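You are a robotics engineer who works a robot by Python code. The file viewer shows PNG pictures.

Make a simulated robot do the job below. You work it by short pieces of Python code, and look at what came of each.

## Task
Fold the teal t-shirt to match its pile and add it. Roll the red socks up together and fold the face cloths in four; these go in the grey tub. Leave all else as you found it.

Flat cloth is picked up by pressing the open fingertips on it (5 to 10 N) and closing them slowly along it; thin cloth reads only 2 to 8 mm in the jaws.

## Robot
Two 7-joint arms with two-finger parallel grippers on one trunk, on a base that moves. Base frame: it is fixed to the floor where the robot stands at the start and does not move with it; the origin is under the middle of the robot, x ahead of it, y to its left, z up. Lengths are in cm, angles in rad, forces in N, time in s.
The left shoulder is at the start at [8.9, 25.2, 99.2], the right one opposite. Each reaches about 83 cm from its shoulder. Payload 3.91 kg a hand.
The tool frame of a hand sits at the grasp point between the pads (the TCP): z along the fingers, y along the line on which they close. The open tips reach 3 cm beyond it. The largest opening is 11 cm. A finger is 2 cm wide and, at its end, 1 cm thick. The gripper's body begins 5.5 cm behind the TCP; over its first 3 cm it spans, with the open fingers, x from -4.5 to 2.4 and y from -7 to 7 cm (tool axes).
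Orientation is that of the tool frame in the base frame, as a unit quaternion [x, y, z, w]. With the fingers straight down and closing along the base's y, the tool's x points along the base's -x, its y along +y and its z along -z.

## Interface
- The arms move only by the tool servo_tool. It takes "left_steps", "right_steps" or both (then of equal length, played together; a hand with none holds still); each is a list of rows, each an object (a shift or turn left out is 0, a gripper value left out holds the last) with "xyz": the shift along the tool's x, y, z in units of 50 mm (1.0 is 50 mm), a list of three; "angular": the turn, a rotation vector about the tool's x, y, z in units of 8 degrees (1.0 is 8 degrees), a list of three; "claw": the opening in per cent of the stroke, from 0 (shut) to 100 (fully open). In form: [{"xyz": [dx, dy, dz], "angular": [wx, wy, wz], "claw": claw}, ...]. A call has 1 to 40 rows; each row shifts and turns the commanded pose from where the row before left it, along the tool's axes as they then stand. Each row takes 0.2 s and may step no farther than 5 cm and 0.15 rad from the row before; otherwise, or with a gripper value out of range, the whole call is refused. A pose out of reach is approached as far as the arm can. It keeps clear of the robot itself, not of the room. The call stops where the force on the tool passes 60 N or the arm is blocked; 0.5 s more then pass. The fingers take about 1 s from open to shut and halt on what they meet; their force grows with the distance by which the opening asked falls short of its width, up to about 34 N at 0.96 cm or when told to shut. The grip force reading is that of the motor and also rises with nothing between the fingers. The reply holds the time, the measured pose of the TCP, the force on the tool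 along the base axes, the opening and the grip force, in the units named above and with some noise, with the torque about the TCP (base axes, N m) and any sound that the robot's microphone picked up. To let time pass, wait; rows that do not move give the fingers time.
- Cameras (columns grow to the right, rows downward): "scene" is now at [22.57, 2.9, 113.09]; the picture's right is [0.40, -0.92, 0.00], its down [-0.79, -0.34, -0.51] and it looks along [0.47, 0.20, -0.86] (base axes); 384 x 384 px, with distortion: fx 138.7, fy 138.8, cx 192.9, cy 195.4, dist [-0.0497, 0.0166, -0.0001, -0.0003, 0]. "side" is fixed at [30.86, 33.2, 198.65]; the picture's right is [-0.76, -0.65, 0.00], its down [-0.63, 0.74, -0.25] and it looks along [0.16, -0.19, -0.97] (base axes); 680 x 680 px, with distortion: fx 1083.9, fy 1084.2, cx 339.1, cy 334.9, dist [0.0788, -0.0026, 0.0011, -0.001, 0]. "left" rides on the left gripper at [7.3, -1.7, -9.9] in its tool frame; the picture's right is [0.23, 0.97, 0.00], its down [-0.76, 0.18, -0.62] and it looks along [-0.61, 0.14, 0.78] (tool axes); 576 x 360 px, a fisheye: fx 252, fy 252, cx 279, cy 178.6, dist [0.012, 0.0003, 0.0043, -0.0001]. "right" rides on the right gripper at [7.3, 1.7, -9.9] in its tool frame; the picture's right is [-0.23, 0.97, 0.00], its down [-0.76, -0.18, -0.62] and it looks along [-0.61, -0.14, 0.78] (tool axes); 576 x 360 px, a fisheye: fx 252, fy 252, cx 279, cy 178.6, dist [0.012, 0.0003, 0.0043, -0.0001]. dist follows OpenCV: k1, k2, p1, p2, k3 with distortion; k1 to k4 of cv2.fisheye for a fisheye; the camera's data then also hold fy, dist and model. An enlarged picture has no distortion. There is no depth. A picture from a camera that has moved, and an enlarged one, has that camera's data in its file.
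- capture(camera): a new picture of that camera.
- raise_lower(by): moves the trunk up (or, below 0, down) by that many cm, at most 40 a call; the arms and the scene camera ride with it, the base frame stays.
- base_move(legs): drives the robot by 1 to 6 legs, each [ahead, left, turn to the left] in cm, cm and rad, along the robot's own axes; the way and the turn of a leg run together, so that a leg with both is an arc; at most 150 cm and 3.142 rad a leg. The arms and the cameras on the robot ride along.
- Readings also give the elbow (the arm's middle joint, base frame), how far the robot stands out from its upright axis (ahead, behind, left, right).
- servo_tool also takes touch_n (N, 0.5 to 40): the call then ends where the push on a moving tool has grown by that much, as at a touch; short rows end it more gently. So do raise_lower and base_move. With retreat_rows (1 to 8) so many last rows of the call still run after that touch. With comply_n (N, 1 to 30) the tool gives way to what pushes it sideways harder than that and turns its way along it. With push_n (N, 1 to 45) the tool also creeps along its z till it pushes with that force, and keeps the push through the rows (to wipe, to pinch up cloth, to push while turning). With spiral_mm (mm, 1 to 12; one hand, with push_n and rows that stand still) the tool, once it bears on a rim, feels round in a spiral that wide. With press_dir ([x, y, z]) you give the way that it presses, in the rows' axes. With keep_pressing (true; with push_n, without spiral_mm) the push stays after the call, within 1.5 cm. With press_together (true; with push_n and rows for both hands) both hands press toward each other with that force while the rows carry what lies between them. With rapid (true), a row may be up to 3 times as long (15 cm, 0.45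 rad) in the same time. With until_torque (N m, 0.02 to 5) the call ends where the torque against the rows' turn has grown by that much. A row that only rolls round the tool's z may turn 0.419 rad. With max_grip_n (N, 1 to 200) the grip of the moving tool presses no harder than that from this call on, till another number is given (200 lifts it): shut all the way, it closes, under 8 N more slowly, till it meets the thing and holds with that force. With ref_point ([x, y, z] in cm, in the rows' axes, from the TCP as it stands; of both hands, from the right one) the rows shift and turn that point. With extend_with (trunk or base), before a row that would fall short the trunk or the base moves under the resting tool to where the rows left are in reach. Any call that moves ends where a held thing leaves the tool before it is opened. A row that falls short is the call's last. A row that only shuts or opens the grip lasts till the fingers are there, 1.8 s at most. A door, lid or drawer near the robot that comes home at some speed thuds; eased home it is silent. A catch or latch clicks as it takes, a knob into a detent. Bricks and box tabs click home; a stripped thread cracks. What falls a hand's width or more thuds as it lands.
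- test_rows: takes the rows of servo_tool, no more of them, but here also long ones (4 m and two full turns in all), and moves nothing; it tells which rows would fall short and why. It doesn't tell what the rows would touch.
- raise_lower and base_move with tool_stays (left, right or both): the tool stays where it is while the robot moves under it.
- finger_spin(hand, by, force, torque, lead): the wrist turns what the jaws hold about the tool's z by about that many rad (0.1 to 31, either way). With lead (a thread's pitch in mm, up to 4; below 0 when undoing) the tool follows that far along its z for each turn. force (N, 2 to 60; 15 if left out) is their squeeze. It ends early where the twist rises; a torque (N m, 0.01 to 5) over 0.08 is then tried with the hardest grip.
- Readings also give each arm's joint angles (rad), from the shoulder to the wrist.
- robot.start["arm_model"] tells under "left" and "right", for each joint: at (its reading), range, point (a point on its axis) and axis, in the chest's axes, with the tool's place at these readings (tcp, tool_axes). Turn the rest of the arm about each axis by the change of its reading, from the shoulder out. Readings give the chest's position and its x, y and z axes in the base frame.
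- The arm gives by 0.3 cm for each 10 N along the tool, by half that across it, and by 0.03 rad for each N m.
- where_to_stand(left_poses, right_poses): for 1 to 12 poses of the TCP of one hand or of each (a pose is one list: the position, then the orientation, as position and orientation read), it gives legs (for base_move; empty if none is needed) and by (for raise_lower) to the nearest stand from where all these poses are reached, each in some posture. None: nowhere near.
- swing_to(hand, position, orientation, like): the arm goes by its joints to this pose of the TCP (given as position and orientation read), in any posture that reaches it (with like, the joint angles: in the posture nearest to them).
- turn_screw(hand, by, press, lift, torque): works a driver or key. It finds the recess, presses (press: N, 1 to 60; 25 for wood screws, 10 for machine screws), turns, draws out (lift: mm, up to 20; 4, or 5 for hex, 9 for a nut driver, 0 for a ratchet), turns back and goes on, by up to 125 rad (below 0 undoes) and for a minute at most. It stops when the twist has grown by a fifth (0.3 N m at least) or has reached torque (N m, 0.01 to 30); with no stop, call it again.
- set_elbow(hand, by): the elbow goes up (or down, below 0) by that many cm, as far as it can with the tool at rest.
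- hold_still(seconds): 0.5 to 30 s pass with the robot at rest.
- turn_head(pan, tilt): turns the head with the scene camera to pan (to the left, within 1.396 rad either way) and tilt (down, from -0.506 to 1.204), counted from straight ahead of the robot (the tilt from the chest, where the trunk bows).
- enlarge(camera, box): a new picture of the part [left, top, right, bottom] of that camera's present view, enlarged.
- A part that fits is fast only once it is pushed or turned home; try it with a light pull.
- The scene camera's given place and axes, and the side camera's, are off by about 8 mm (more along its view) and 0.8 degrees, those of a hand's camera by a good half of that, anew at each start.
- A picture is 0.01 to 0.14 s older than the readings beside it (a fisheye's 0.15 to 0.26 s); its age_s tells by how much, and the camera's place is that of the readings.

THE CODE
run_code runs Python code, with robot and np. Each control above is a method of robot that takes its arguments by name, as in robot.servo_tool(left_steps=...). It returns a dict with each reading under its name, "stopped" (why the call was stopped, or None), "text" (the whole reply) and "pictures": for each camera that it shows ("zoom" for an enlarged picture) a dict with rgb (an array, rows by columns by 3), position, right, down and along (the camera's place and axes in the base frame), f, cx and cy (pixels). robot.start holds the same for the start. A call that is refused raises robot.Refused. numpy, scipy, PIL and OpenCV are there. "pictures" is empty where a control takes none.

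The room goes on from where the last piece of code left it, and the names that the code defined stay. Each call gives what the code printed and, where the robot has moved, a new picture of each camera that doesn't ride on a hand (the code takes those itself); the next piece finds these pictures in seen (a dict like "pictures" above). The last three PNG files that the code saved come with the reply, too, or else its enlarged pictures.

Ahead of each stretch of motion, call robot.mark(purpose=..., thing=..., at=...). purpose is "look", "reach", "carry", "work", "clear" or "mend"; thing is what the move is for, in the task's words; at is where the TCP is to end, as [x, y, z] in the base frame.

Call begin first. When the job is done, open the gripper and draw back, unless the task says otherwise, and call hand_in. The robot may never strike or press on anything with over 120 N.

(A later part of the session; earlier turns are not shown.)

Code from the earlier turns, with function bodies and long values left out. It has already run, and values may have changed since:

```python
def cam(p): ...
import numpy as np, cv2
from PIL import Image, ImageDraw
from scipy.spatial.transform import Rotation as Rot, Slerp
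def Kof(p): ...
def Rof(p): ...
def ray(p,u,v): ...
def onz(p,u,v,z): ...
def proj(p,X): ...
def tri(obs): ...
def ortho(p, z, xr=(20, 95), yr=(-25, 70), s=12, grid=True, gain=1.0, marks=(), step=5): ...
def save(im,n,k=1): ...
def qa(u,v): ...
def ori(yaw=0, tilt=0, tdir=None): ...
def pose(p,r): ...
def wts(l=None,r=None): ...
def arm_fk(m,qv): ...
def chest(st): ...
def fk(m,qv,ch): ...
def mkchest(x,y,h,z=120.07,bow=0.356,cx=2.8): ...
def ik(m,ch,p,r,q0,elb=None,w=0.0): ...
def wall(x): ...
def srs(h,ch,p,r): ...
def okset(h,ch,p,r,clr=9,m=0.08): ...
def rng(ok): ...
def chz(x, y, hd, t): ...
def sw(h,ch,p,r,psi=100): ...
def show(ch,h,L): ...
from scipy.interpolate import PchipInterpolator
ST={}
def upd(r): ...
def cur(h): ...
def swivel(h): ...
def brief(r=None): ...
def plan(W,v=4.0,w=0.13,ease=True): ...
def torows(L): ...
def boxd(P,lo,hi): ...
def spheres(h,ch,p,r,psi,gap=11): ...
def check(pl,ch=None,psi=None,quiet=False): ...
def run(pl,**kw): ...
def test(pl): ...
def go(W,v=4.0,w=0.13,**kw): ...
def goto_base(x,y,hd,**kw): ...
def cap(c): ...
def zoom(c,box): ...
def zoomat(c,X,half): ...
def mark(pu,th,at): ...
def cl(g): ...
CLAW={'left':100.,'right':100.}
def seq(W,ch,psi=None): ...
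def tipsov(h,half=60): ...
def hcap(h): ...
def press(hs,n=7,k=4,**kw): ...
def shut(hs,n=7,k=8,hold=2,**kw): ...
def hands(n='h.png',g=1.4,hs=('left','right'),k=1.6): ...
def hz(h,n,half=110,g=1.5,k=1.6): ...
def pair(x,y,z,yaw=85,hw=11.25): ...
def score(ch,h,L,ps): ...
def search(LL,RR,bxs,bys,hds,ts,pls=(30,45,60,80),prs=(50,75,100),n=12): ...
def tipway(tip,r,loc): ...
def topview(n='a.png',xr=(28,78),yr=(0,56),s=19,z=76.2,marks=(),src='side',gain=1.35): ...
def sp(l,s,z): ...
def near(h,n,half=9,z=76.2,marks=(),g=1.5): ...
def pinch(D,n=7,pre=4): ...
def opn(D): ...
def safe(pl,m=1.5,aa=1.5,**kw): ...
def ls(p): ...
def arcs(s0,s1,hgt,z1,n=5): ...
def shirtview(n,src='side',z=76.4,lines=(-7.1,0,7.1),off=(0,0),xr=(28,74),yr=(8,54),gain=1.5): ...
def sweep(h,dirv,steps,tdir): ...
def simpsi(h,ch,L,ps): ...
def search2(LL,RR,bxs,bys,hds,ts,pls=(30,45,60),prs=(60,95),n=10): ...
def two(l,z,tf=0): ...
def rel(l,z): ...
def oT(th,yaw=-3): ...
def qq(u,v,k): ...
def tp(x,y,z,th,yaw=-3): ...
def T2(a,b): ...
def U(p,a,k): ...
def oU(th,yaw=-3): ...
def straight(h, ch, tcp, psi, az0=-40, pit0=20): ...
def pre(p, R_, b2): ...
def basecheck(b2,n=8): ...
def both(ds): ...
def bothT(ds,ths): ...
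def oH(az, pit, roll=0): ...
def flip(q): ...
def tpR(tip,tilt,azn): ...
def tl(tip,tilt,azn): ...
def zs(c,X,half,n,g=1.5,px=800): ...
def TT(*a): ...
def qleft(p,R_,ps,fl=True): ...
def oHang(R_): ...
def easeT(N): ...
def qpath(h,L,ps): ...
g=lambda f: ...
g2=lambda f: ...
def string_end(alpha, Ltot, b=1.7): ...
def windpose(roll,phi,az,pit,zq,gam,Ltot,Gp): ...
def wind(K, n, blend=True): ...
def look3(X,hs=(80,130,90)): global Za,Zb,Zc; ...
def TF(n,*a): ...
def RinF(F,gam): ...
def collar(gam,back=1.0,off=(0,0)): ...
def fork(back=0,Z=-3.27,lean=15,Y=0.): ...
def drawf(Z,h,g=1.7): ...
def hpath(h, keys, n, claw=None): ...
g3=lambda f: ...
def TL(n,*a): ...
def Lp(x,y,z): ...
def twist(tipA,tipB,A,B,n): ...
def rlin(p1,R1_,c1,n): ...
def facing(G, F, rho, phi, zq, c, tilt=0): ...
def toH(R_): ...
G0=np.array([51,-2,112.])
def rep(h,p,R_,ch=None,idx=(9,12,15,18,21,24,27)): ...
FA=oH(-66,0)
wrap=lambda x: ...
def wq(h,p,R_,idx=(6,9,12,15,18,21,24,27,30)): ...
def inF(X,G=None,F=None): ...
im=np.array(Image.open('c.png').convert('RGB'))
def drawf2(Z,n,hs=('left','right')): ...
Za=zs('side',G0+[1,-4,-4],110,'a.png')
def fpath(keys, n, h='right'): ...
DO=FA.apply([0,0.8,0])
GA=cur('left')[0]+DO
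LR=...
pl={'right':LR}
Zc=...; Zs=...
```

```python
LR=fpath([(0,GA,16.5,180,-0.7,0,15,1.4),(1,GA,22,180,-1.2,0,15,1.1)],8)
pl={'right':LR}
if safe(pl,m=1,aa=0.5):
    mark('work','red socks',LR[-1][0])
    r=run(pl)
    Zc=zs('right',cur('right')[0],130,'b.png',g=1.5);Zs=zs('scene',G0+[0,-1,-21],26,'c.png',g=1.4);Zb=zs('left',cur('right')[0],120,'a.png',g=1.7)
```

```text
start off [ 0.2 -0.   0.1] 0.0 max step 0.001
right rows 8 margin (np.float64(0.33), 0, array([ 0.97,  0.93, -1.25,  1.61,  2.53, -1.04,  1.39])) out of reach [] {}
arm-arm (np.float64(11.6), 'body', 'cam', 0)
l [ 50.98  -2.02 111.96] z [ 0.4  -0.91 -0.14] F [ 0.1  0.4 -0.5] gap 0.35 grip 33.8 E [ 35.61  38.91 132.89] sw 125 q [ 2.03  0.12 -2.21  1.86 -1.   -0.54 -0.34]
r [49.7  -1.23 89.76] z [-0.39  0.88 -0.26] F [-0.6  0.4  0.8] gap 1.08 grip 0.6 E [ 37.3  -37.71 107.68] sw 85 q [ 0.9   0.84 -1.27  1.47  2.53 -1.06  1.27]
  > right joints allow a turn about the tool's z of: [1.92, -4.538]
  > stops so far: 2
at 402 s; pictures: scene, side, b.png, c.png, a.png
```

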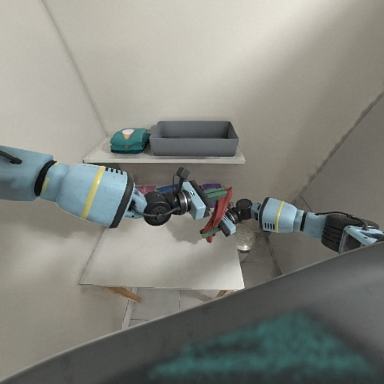

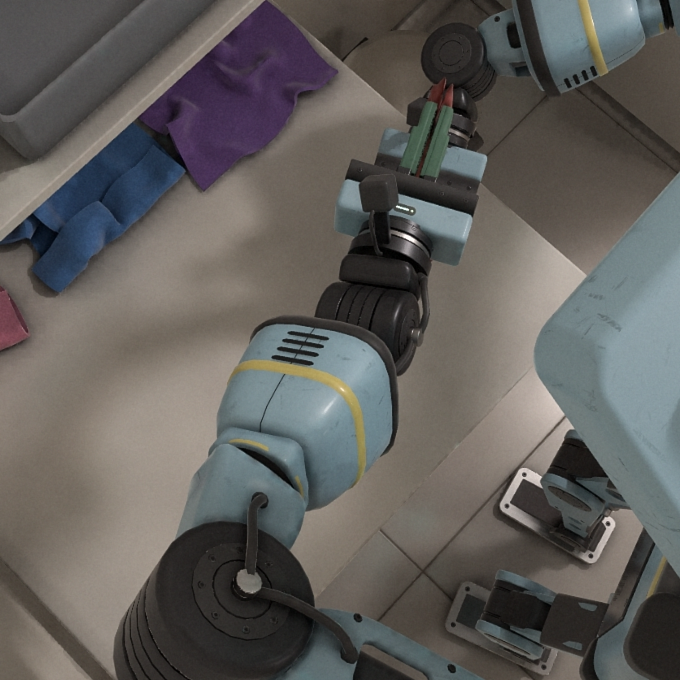

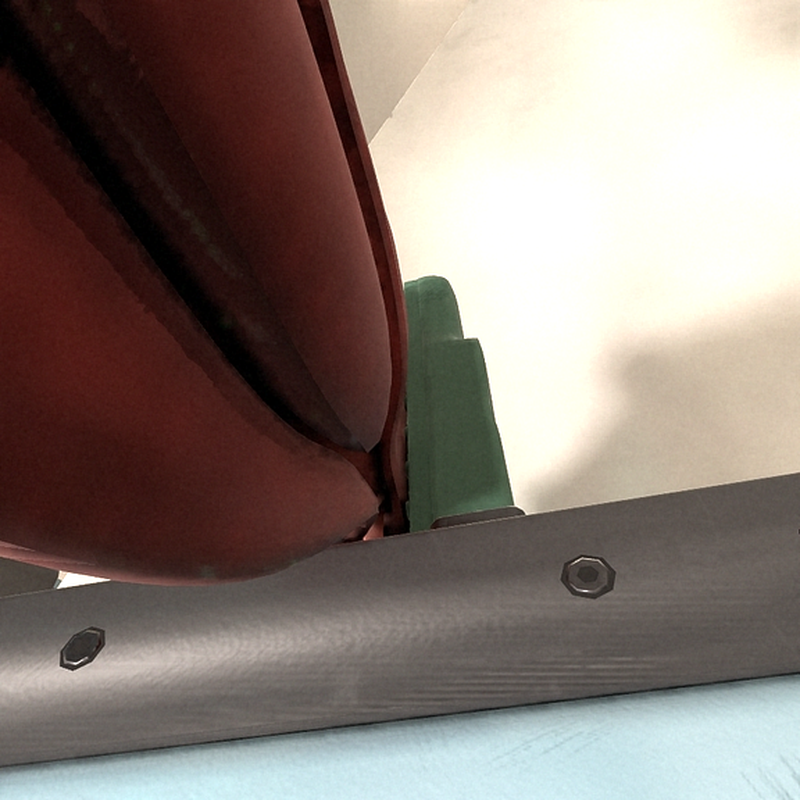

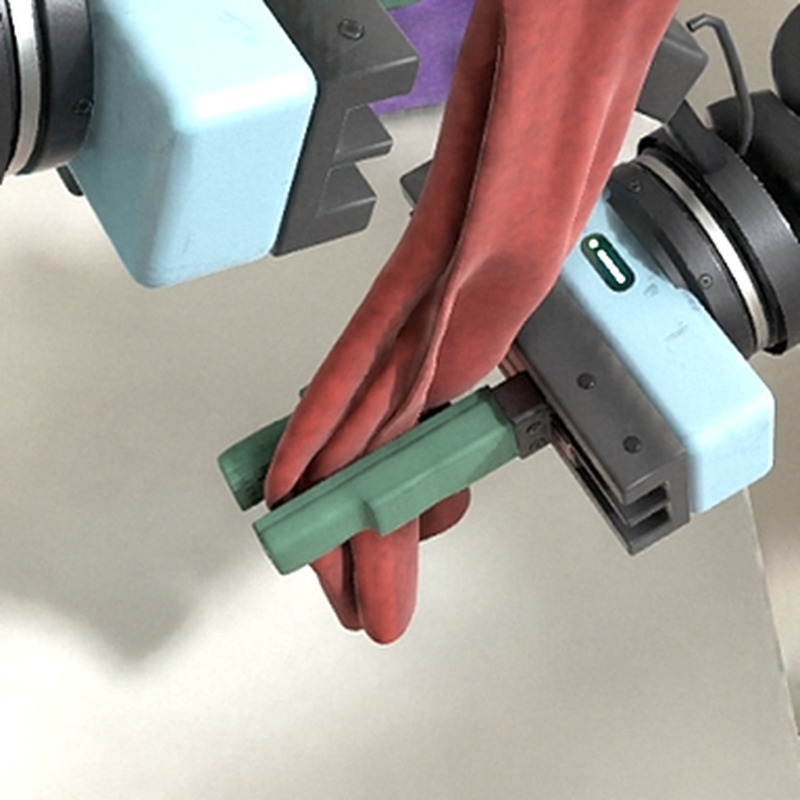

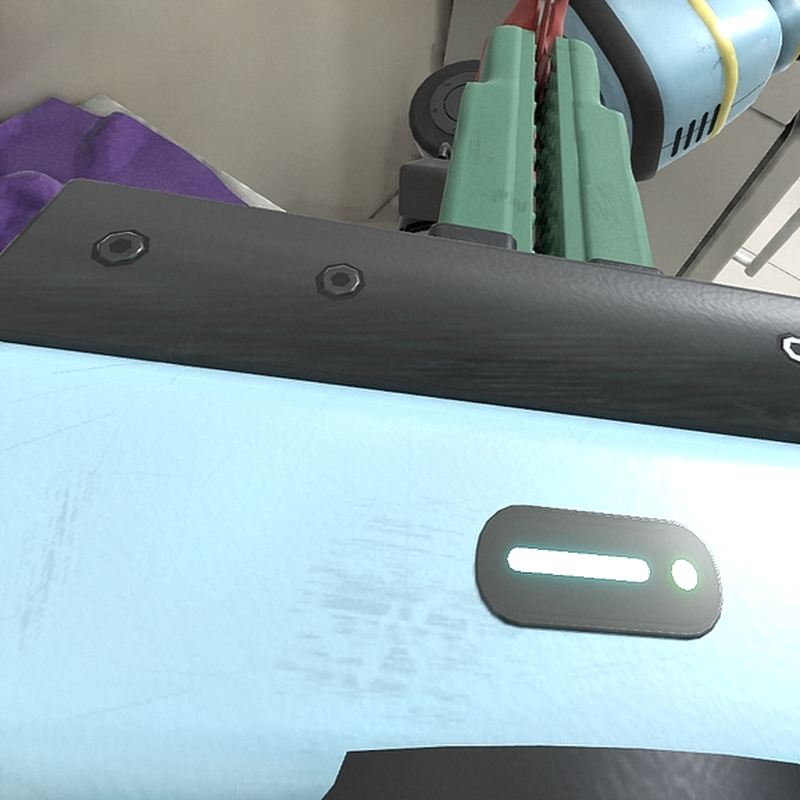

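```python
def wpose(k):
    # k: Gx,Gy,Gz,w,phi,c,zq,Ltot,pit,gap
    Gp=np.array(k[:3],float);w_,phi,c,zq,Lt,pit,gap=k[3:]
    RL=oH(-66,pit,-w_);e,free=string_end(phi-180+w_,Lt+0.2,b=1.25)
    pos=Gp+DO+RL.apply([-e[0],-e[1],zq])
    return (Gp,RL,0.),(pos,facing(Gp,FA,0,0,0,c,15)[1],cl(gap)),free
def wind2(keys,n):
    fs=easeT(n);A=PchipInterpolator([k[0] for k in keys],np.array([k[1:] for k in keys],float))(fs)
    P=[wpose(a) for a in A];out={}
    for j,h in enumerate(('left','right')):
        L=[x[j] for x in P];p,R_=cur(h);dp=p-L[0][0];dR=(R_*L[0][1].inv()).as_rotvec()
        out[h]=[(a+dp*(1-f),Rot.from_rotvec(dR*(1-f))*b,c) for (a,b,c),f in zip(L,fs)]
        print(h,'start off',dp.round(1),np.degrees(np.linalg.norm(dR)).round(0),'max step',round(max((x[1].inv()*y[1]).magnitude() for x,y in zip(out[h][:-1],out[h][1:])),3),'end',out[h][-1][0].round(1))
    print('free',round(P[-1][2],1));return out
K0=[51,-2,112,0,180,0,-4.3,20.7,8,0]
K1=[51,-2,106,150,180,0,1.0,21.6,3,0]
K2=[49,-3,97,270,230,40,1.8,22.0,3,0]
K3=[47.5,-3.5,93,315,320,125,1.8,22.3,3,0]
K4=[50,-2,92,315,435,230,1.8,22.5,3,0]
for K in(K0,K1,K2,K3,K4):
    l,r_,fr=wpose(K);print(K,r_[0].round(1),round(fr,1));rep('right',r_[0],r_[1])
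print(cur('right')[0])
pl=wind2([[0]+K0,[0.25,51,-2,111,30,180,0,-0.5,21.0,6,0],[1]+K1],24)
check(pl,psi={'left':80,'right':80})
```

```text
[51, -2, 112, 0, 180, 0, -4.3, 20.7, 8, 0] [47.4  4.4 90.9] 20.9
right [47.  4. 91.] W [ 55. -12.  96.] maxEy 4.8 [(45, 0.72), (60, 0.75), (75, 0.51), (90, 0.21), (105, -0.15), (120, -0.04), (135, 0.06)]
[51, -2, 106, 150, 180, 0, 1.0, 21.6, 3, 0] [48.4 -3.1 86.5] 19.8
right [48. -3. 86.] W [ 56. -20.  91.] maxEy -1.0 [(45, 0.53), (60, 0.69), (75, 0.53), (90, 0.28), (105, -0.02), (120, -0.23), (135, 0.07)]
[49, -3, 97, 270, 230, 40, 1.8, 22.0, 3, 0] [57.4 -0.6 86.1] 14.2
right [57. -1. 86.] W [ 65. -17.  91.] maxEy -6.6 [(45, 0.46), (60, 0.57), (75, 0.43), (90, 0.17), (105, -0.1), (120, -0.19), (135, 0.08)]
[47.5, -3.5, 93, 315, 320, 125, 1.8, 22.3, 3, 0] [54.5 -2.7 98.2] 7.7
right [54. -3. 98.] W [ 62. -19. 103.] maxEy 0.1 [(45, 0.5), (60, 0.65), (75, 0.44), (90, 0.19), (105, -0.09), (120, -0.18), (135, 0.04)]
[50, -2, 92, 315, 435, 230, 1.8, 22.5, 3, 0] [47.5 -5.3 95.6] 3.4
right [48. -5. 96.] W [ 55. -22. 101.] maxEy 1.4 [(45, 0.5), (60, 0.63), (75, 0.5), (90, 0.29), (105, 0.0), (120, -0.25), (135, -0.01)]
[49.7  -1.23 89.76]
left start off [-0. -0. -0.] 0.0 max step 0.141 end [ 51.  -2. 106.]
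right start off [ 2.3 -5.6 -1.2] 0.0 max step 0.0 end [48.4 -3.1 86.5]
free 19.8
left rows 24 margin (np.float64(0.65), 0, array([ 1.44,  0.32, -1.56,  1.86,  0.45, -0.22, -2.31])) out of reach [] {'lwall': (5.3, 'elbow', 0)}
right rows 24 margin (np.float64(0.42), 0, array([ 0.82,  0.82, -1.14,  1.47,  2.44, -1.1 ,  1.33])) out of reach [] {}
arm-arm (np.float64(12.7), 'body', 'cam', 24)
at 402 s; pictures: none, as the robot has not moved
```

```python
pl_,Rl=cur('left');print(Rl.inv().apply(cur('right')[0]-DO-pl_))
K0=[51,-2,112,0,180,0,1.8,20.8,8,0]
K1=[51,-2,107,150,180,0,1.9,21.6,3,0]
mark('work','red socks',cur('right')[0])
opn({'right':0});brief()
pl=wind2([[0]+K0,[1]+K1],24)
if safe(pl,m=1,aa=1,psi={'left':80,'right':80}):
    mark('work','red socks',pl['left'][-1][0])
    r=run(pl)
    Za=zs('side',cur('left')[0]+FA.apply([0,0,2]),70,'a.png');Zb=zs('left',cur('left')[0]+FA.apply([-3,0,3]),110,'b.png',g=1.7);Zs=zs('scene',cur('left')[0]+[0,-3,-11],34,'c.png',g=1.4)
```

```text
[-22.15   0.02   1.97]
l [ 50.97  -2.   111.92] z [ 0.4  -0.91 -0.15] F [ 0.3  0.3 -0.6] gap 0.35 grip 34.1 E [ 35.6   38.87 132.8 ] sw 125 q [ 2.02  0.12 -2.21  1.86 -1.   -0.54 -0.34]
r [49.73 -1.23 89.8 ] z [-0.39  0.88 -0.26] F [-0.5  0.2  0.8] gap 0.57 grip 33.9 E [ 37.3  -37.71 107.68] sw 85 q [ 0.9   0.84 -1.27  1.47  2.53 -1.06  1.27]
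left start off [-0.   0.  -0.1] 0.0 max step 0.114 end [ 51.  -2. 107.]
right start off [-0.1 -0.1 -0.2] 0.0 max step 0.0 end [48.8 -4.  87.4]
free 19.8
left rows 24 margin (np.float64(0.65), 0, array([ 1.43,  0.32, -1.56,  1.86,  0.46, -0.22, -2.32])) out of reach [] {'lwall': (5.3, 'elbow', 1)}
right rows 24 margin (np.float64(0.42), 0, array([ 0.82,  0.82, -1.14,  1.47,  2.44, -1.1 ,  1.33])) out of reach [] {}
arm-arm (np.float64(12.6), 'body', 'cam', 9)
l [ 50.99  -2.08 106.99] z [ 0.41 -0.91 -0.05] F [ 0.3  0.3 -2.4] gap 0.32 grip 33.9 E [ 30.99  43.49 110.41] sw 75 q [ 1.26  0.31 -1.56  1.77 -0.32 -0.1   0.91]
r [48.68 -3.85 87.42] z [-0.39  0.88 -0.26] F [-0.2 -0.1  2.6] gap 0.57 grip 34.0 E [ 36.   -38.71 107.2 ] sw 90 q [ 0.83  0.87 -1.25  1.44  2.54 -1.1   1.19]
  > left joints allow a turn about the tool's z of: [5.411, -4.189]
  > right joints allow a turn about the tool's z of: [1.92, -4.538]
  > stops so far: 2
at 408 s; pictures: scene, side, a.png, b.png, c.png
```

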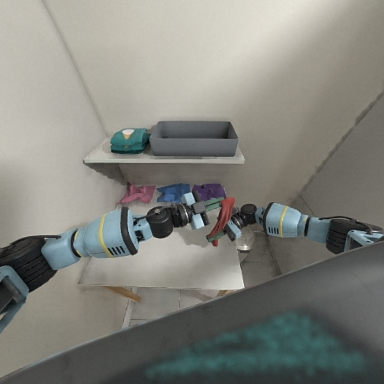

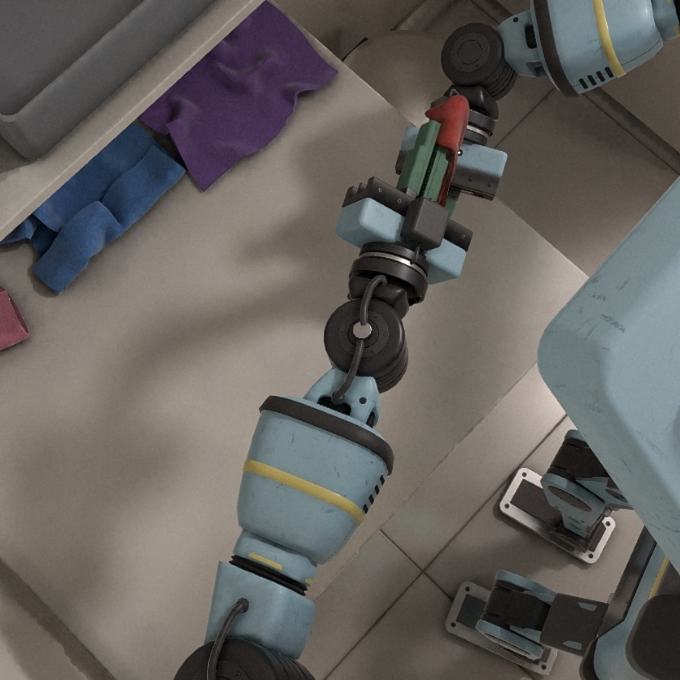

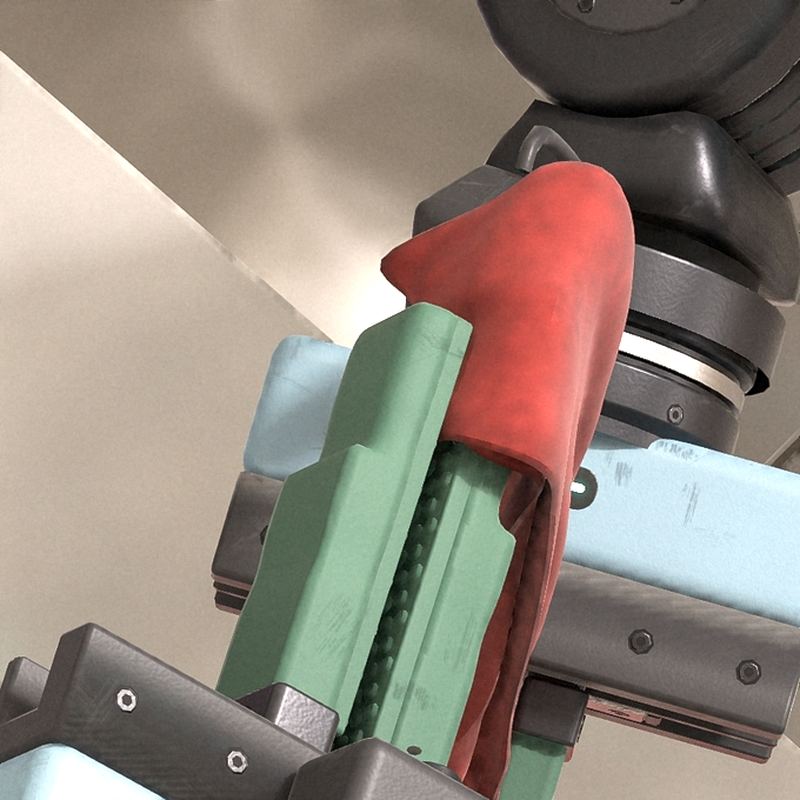

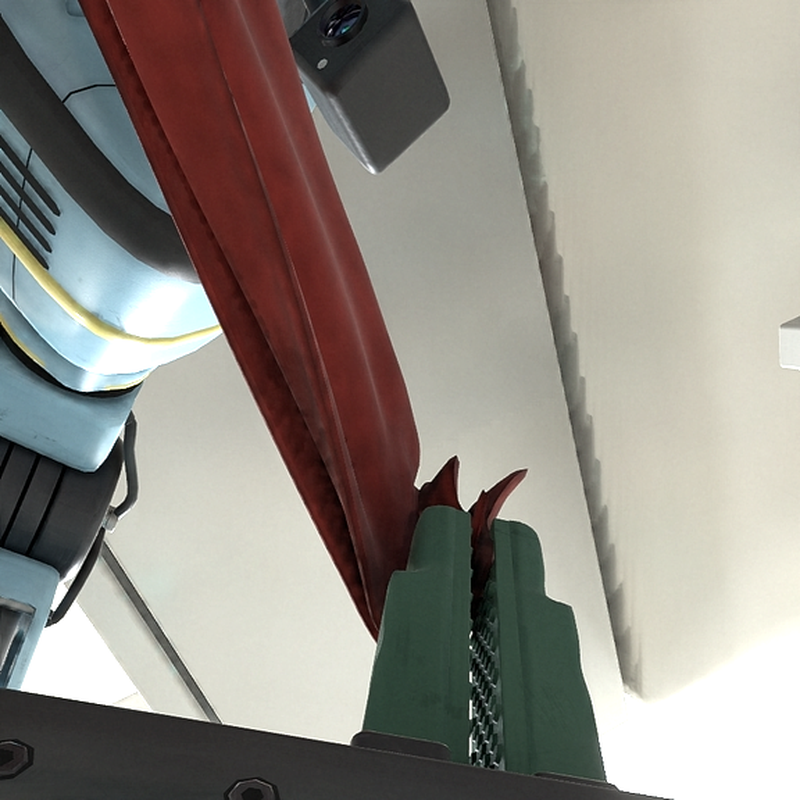

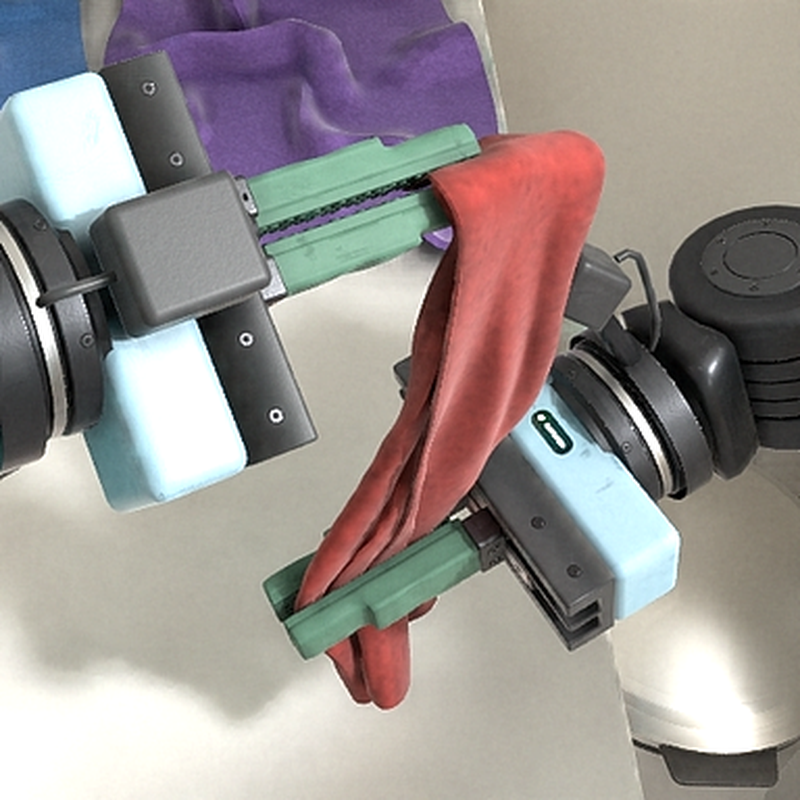

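```python
K2=[49,-3,98,270,230,40,0.8,21.4,2,0]
pl=wind2([[0]+K1,[1]+K2],20)
if safe(pl,m=1,aa=1,psi={'left':60,'right':80}):
    mark('work','red socks',pl['left'][-1][0])
    r=run(pl)
    Za=zs('side',cur('left')[0]+FA.apply([0,-2,2]),80,'a.png');Zc=zs('right',cur('left')[0]+FA.apply([-3,-3,3]),130,'b.png',g=1.6);Zs=zs('scene',cur('left')[0]+[2,-3,-5],25,'c.png',g=1.4)
```

```text
left start off [-0.  -0.1 -0. ] 0.0 max step 0.11 end [49. -3. 98.]
right start off [-0.1  0.1  0. ] 0.0 max step 0.037 end [56.7 -0.1 87.5]
free 13.6
left rows 20 margin (np.float64(0.22), 20, array([ 0.95,  0.26, -1.44,  1.64,  2.64, -0.04, -0.26])) out of reach [] {}
right rows 20 margin (np.float64(0.35), 20, array([ 0.97,  0.62, -1.23,  1.04,  2.52, -1.27,  0.51])) out of reach [] {}
arm-arm (np.float64(11.5), 'body', 'cam', 14)
l [48.97 -2.96 97.95] z [ 0.41 -0.91 -0.03] F [ 0.9  0.6 -1. ] gap 0.32 grip 34.0 E [ 26.49  41.09 102.81] sw 65 q [ 0.98  0.27 -1.49  1.64  0.65  0.04  1.76]
r [56.69 -0.15 87.55] z [-0.39  0.88 -0.26] F [-1.3 -0.6  1.3] gap 0.57 grip 34.2 E [ 39.72 -30.9  105.09] sw 75 q [ 0.92  0.61 -1.12  1.04  2.43 -1.3   0.54]
  > left joints allow a turn about the tool's z of: [6.283, -1.92]
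  > right joints allow a turn about the tool's z of: [2.618, -3.665]
  > stops so far: 2
at 413 s; pictures: scene, side, a.png, b.png, c.png
```

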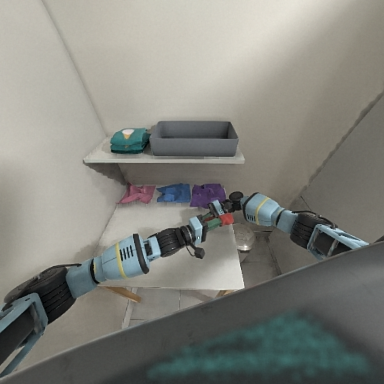

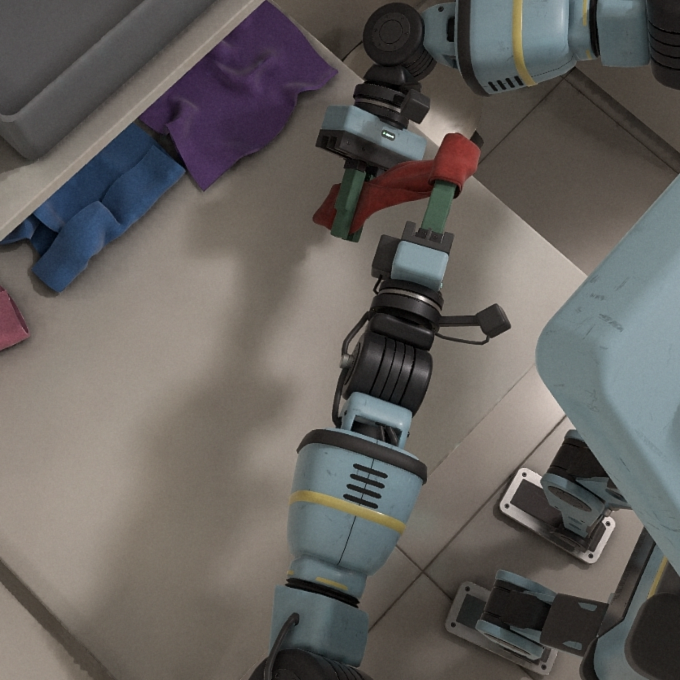

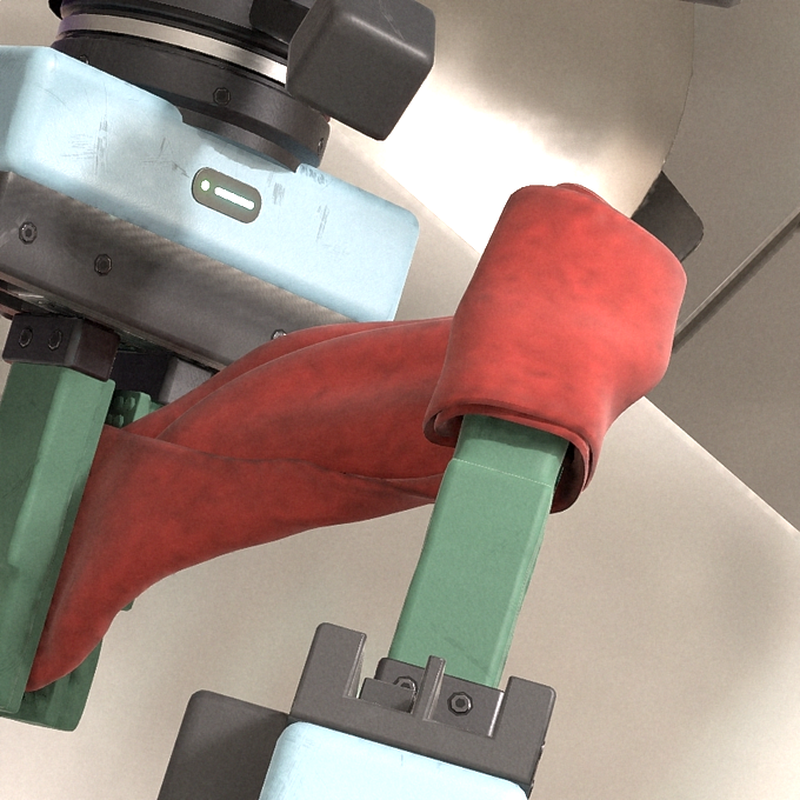

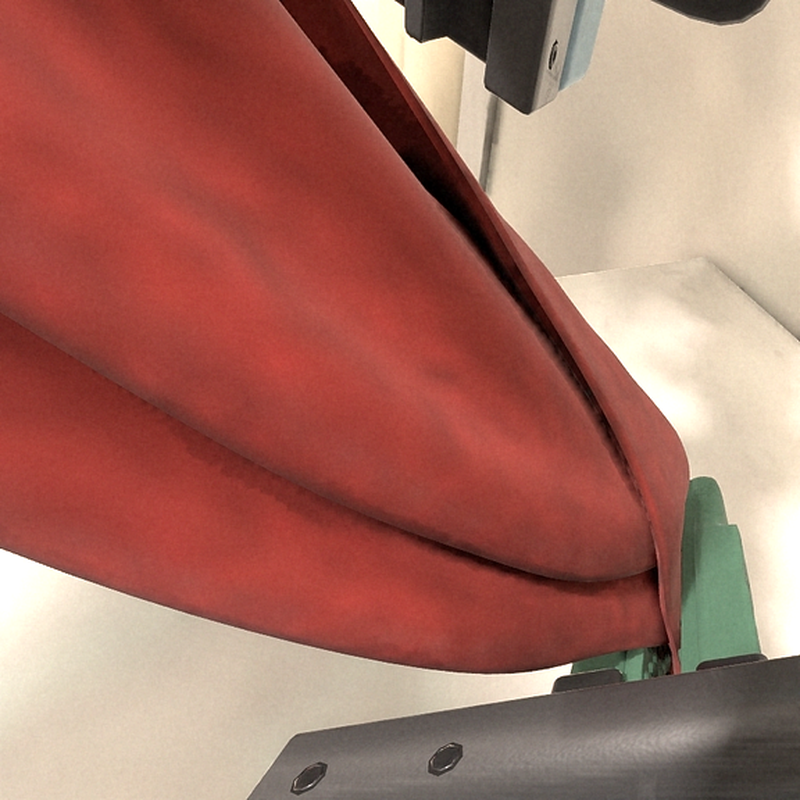

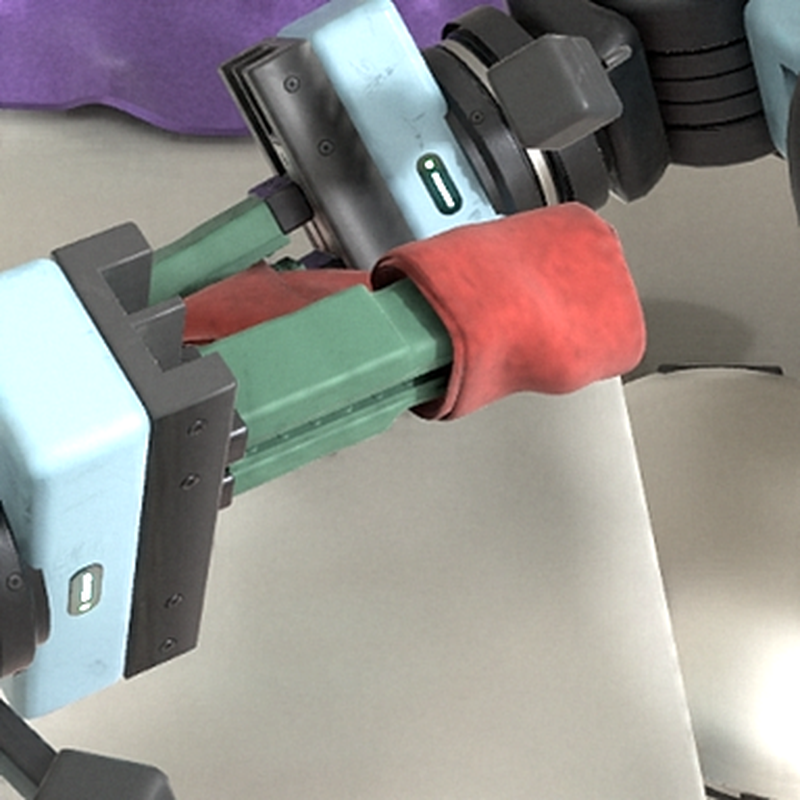

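```python
K3=[47.5,-3.5,93,315,325,130,2.0,21.5,1,0]
pl=wind2([[0]+K2,[0.5,47.7,-3.5,94,295,275,82,1.4,21.4,1.5,0],[1]+K3],16)
if safe(pl,m=1,aa=1,psi={'left':60,'right':75}):
    mark('work','red socks',pl['right'][-1][0])
    r=run(pl)
    Za=zs('side',cur('left')[0]+FA.apply([2,-2,2]),80,'a.png');Zb=zs('left',cur('left')[0]+FA.apply([1,-1,3]),100,'b.png',g=1.7);Zs=zs('scene',cur('left')[0]+[2,-3,1],22,'c.png',g=1.4)
```

```text
left start off [-0.  0. -0.] 0.0 max step 0.062 end [47.5 -3.5 93. ]
right start off [ 0.  -0.1  0. ] 0.0 max step 0.117 end [53.6 -3.1 98. ]
free 6.8
left rows 16 margin (np.float64(-0.16), 2, array([ 0.93,  0.26, -1.46,  1.62, -3.03, -0.05, -0.8 ])) out of reach [] {}
right rows 16 margin (np.float64(0.42), 6, array([ 0.98,  0.64, -1.13,  1.09,  2.44, -1.3 ,  0.08])) out of reach [] {'shelf': (4.4, 'wrist', 13)}
arm-arm (np.float64(12.3), 'body', 'body', 10)
l [47.51 -3.51 93.04] z [ 0.4  -0.91 -0.02] F [0.6 0.  0.2] gap 0.32 grip 34.0 E [ 25.9   40.1  101.71] sw 65 q [ 0.95  0.24 -1.59  1.54  0.82  0.19  2.34]
r [53.53 -3.06 98.01] z [-0.39  0.88 -0.26] F [-0.8  0.2  0.1] gap 0.54 grip 34.1 E [ 36.2  -37.8  106.49] sw 65 q [ 0.79  0.82 -0.81  1.52  2.29 -1.28 -0.68]
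  > left joints allow a turn about the tool's z of: [6.283, -1.047]
  > right joints allow a turn about the tool's z of: [4.014, -2.443]
  > stops so far: 2
at 417 s; pictures: scene, side, a.png, b.png, c.png
```

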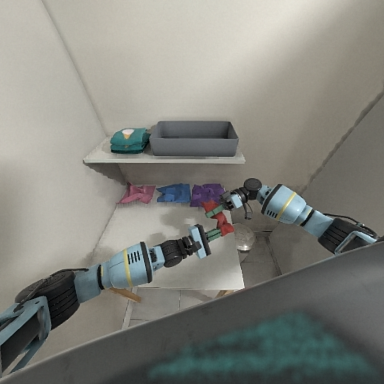

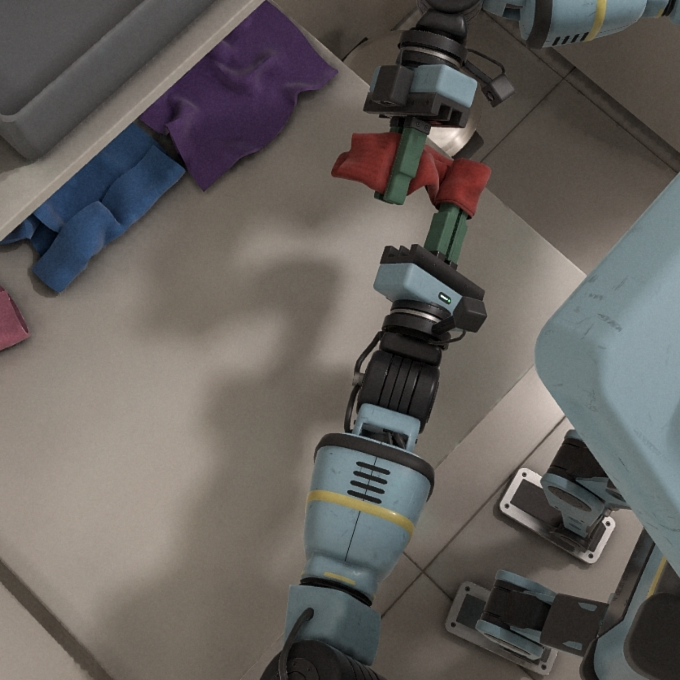

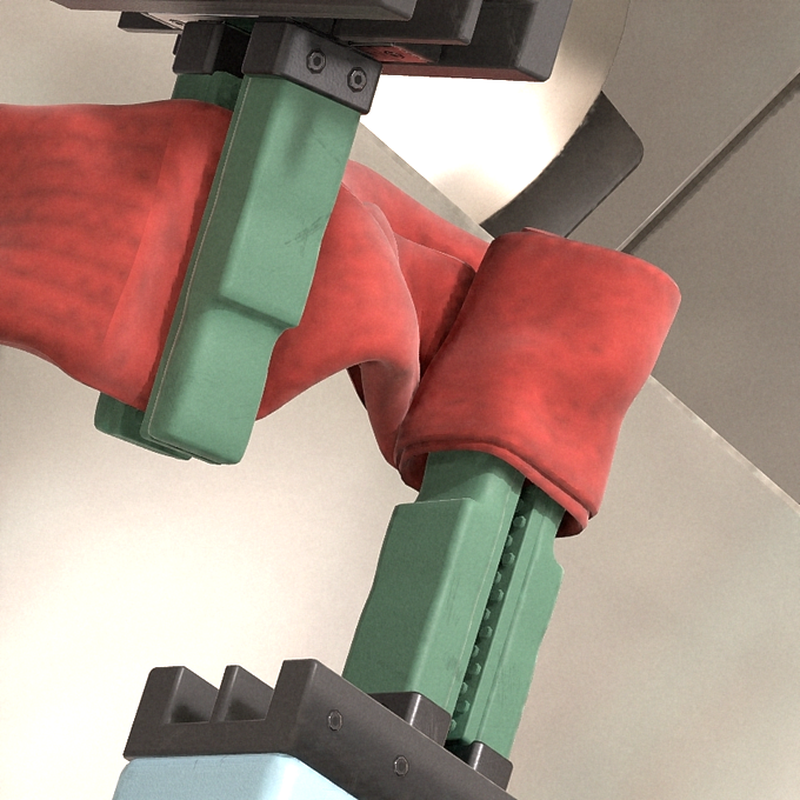

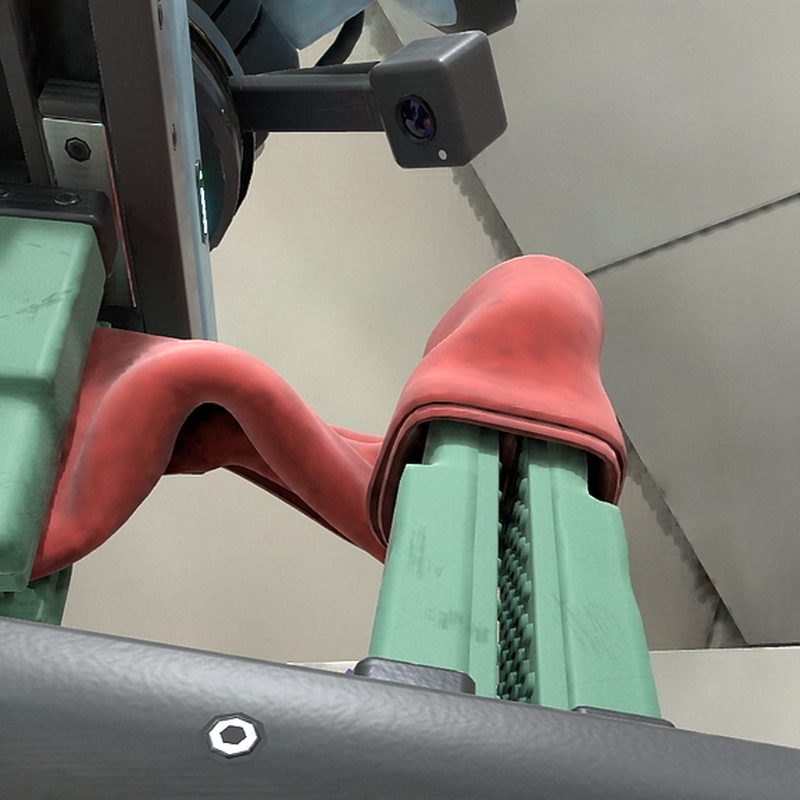

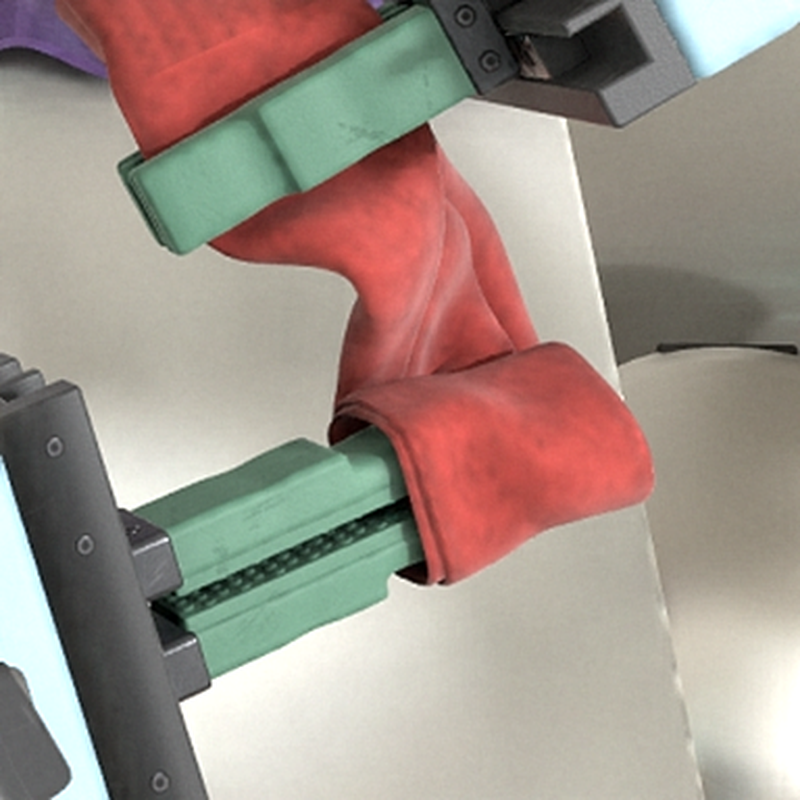

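```python
K4=[51,-2.5,94,340,398,198,2.3,22.5,1,0]
pl=wind2([[0]+K3,[0.4,48.5,-3.2,93.3,325,350,155,2.1,22.3,1,0],[1]+K4],12)
if safe(pl,m=1,aa=1,psi={'left':60,'right':65}):
    mark('work','red socks',pl['right'][-1][0])
    r=run(pl)
    Za=zs('side',cur('left')[0]+FA.apply([2,0,2]),80,'a.png');Zb=zs('left',cur('left')[0]+FA.apply([1,0,3]),100,'b.png',g=1.7);Zs=zs('scene',cur('left')[0]+[1,-3,2],22,'c.png',g=1.4)
```

```text
left start off [ 0. -0.  0.] 0.0 max step 0.04 end [51.  -2.5 94. ]
right start off [-0.  0. -0.] 0.0 max step 0.12 end [50.9 -5.2 99. ]
free 3.7
left rows 12 margin (np.float64(-0.28), 12, array([ 0.92,  0.22, -1.44,  1.45,  3.14, -0.19,  0.42])) out of reach [] {}
right rows 12 margin (np.float64(0.6), 0, array([ 0.76,  0.8 , -0.76,  1.52,  2.26, -1.3 , -0.66])) out of reach [] {'shelf': (5.0, 'wrist', 0)}
arm-arm (np.float64(13.1), 'body', 'body', 0)
l [50.95 -2.51 94.01] z [ 0.41 -0.91 -0.02] F [-0.6 -0.5 -0.1] gap 0.32 grip 34.2 E [ 29.51  40.1  105.71] sw 80 q [ 1.13  0.21 -1.73  1.46  1.01  0.3   2.76]
r [50.91 -5.11 98.94] z [-0.39  0.88 -0.26] F [0.  0.5 0.3] gap 0.54 grip 34.1 E [ 32.8  -39.09 104.63] sw 60 q [ 0.59  0.82 -0.58  1.65  2.2  -1.34 -1.78]
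  > left joints allow a turn about the tool's z of: [6.283, -0.349]
  > right joints allow a turn about the tool's z of: [5.236, -1.396]
  > stops so far: 2
at 420 s; pictures: scene, side, a.png, b.png, c.png
```

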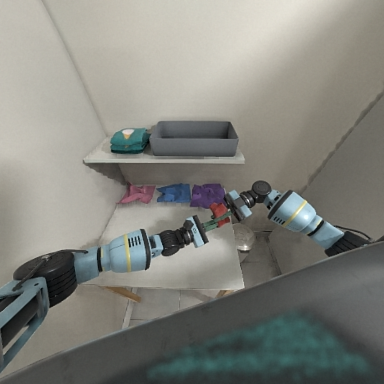

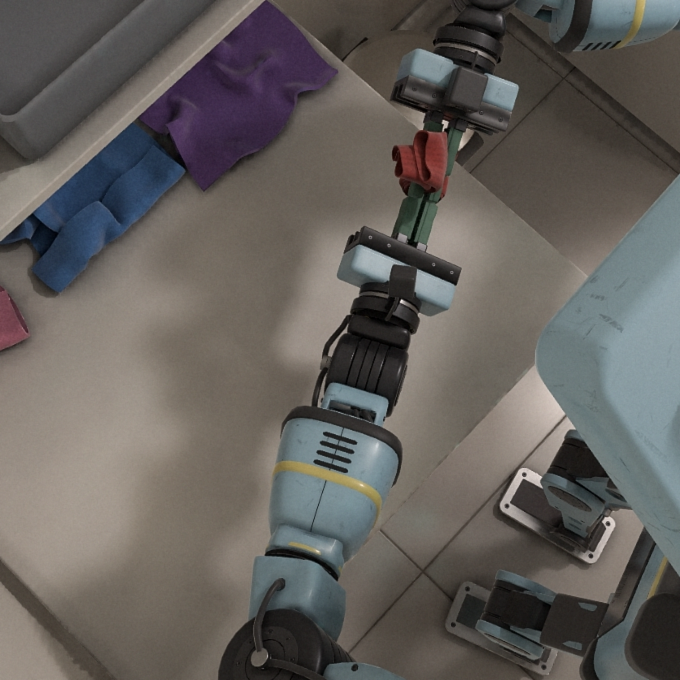

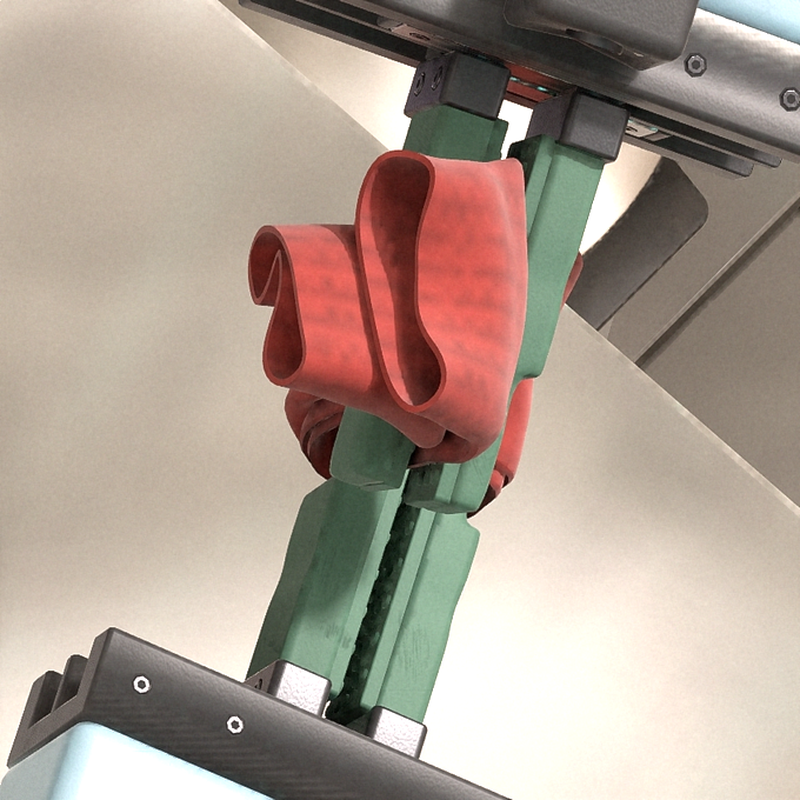

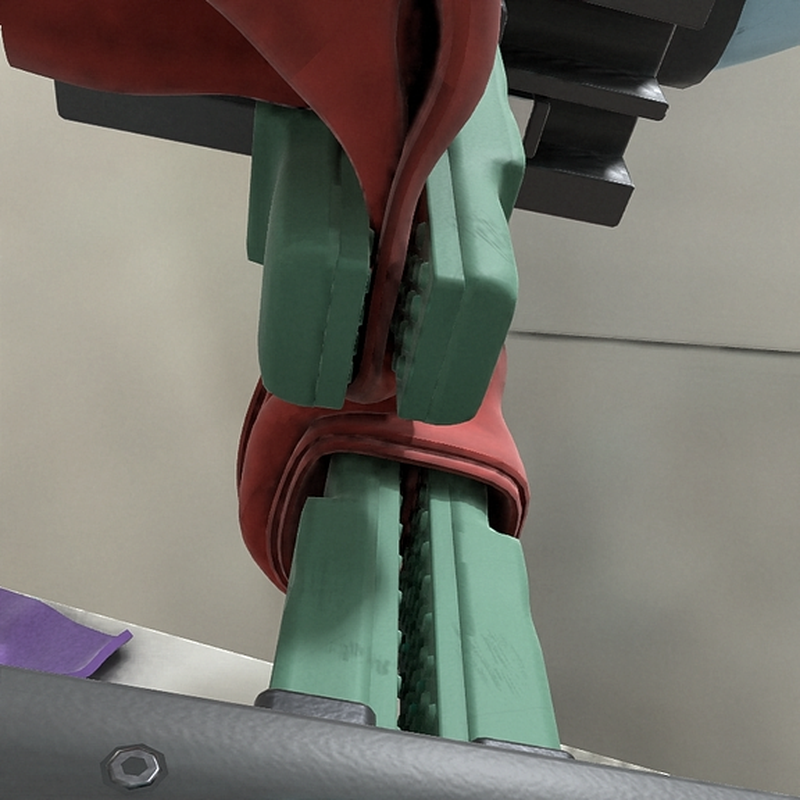

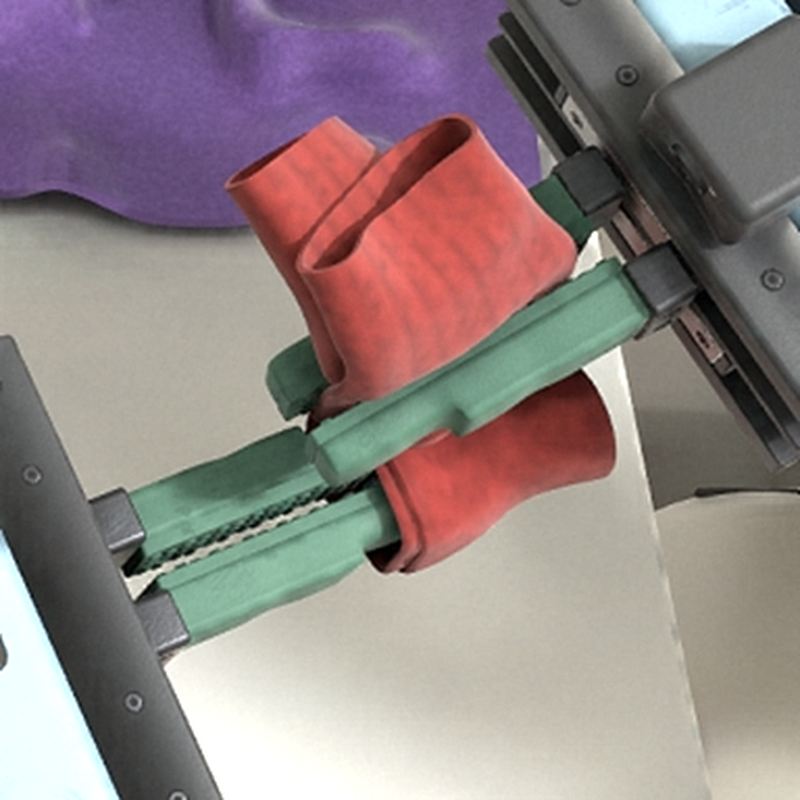

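```python
def orbit(keys,n):
    # keys: fraction, Gx,Gy,Gz,w,pit, rho,theta,zq,c,tilt,gap
    fs=easeT(n);A=PchipInterpolator([k[0] for k in keys],np.array([k[1:] for k in keys],float))(fs);out={}
    P={'left':[(a[:3].copy(),oH(-66,a[4],-a[3]),0.) for a in A],'right':[(*facing(a[:3]+DO,FA,a[5],a[6],a[7],a[8],a[9]),cl(a[10])) for a in A]}
    for h,L in P.items():
        p,R_=cur(h);dp=p-L[0][0];dR=(R_*L[0][1].inv()).as_rotvec()
        out[h]=[(a+dp*(1-f),Rot.from_rotvec(dR*(1-f))*b,c) for (a,b,c),f in zip(L,fs)]
        print(h,'start off',dp.round(1),np.degrees(np.linalg.norm(dR)).round(0),'max step',round(max((x[1].inv()*y[1]).magnitude() for x,y in zip(out[h][:-1],out[h][1:])),3),'end',out[h][-1][0].round(1))
    return out
d=FA.inv().apply(cur('right')[0]-DO-cur('left')[0]);print(d,np.hypot(*d[:2]),np.degrees(np.arctan2(d[1],d[0])))
mark('work','red socks',cur('right')[0])
opn({'right':0.9});brief()
pl=orbit([[0,51,-2.5,94,340,1,5.0,4,2.4,198,15,0.9],[0.5,53,-2.3,95.5,345,1,4.7,65,2.9,245,15,0.9],[1,55,-2,97,345,1,4.7,122,3.2,266,15,0.9]],14)
if safe(pl,m=1,aa=1,psi={'left':70,'right':60}):
    mark('work','red socks',pl['right'][-1][0])
    r=run(pl)
    Za=zs('side',cur('left')[0]+FA.apply([0,2,2]),80,'a.png');Zb=zs('left',cur('left')[0]+FA.apply([0,1,3]),100,'b.png',g=1.7);Zs=zs('scene',cur('left')[0]+[-1,-3,-1],22,'c.png',g=1.4)
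```

```text
[4.93 0.29 2.36] 4.9387619473262 3.4134467402681214
l [50.96 -2.53 94.01] z [ 0.41 -0.91 -0.02] F [-0.2  0.1 -0.4] gap 0.32 grip 33.5 E [ 29.51  40.1  105.71] sw 80 q [ 1.13  0.21 -1.73  1.46  1.01  0.3   2.76]
r [50.93 -5.12 98.96] z [-0.39  0.88 -0.26] F [-0.1 -0.1  0.4] gap 0.92 grip 1.1 E [ 32.8  -39.09 104.63] sw 60 q [ 0.59  0.82 -0.57  1.65  2.2  -1.34 -1.78]
left start off [-0. -0.  0.] 0.0 max step 0.02 end [55. -2. 97.]
right start off [ 0.  0. -0.] 0.0 max step 0.154 end [51.9 -6.9 94.5]
left rows 14 margin (np.float64(0.02), 14, array([ 1.09,  0.19, -1.54,  1.38, -2.84, -0.23,  0.38])) out of reach [] {}
right rows 14 margin (np.float64(-0.09), 14, array([ 0.56,  0.77, -0.55,  1.5 ,  2.16, -1.42, -3.09])) out of reach [] {}
arm-arm (np.float64(13.4), 'body', 'body', 14)
Traceback (most recent call last):
  File "code174", line 16, in <module>
    r=run(pl)
Refused: row 2 steps farther than a row can; nothing moved
at 421 s; pictures: scene, side
```

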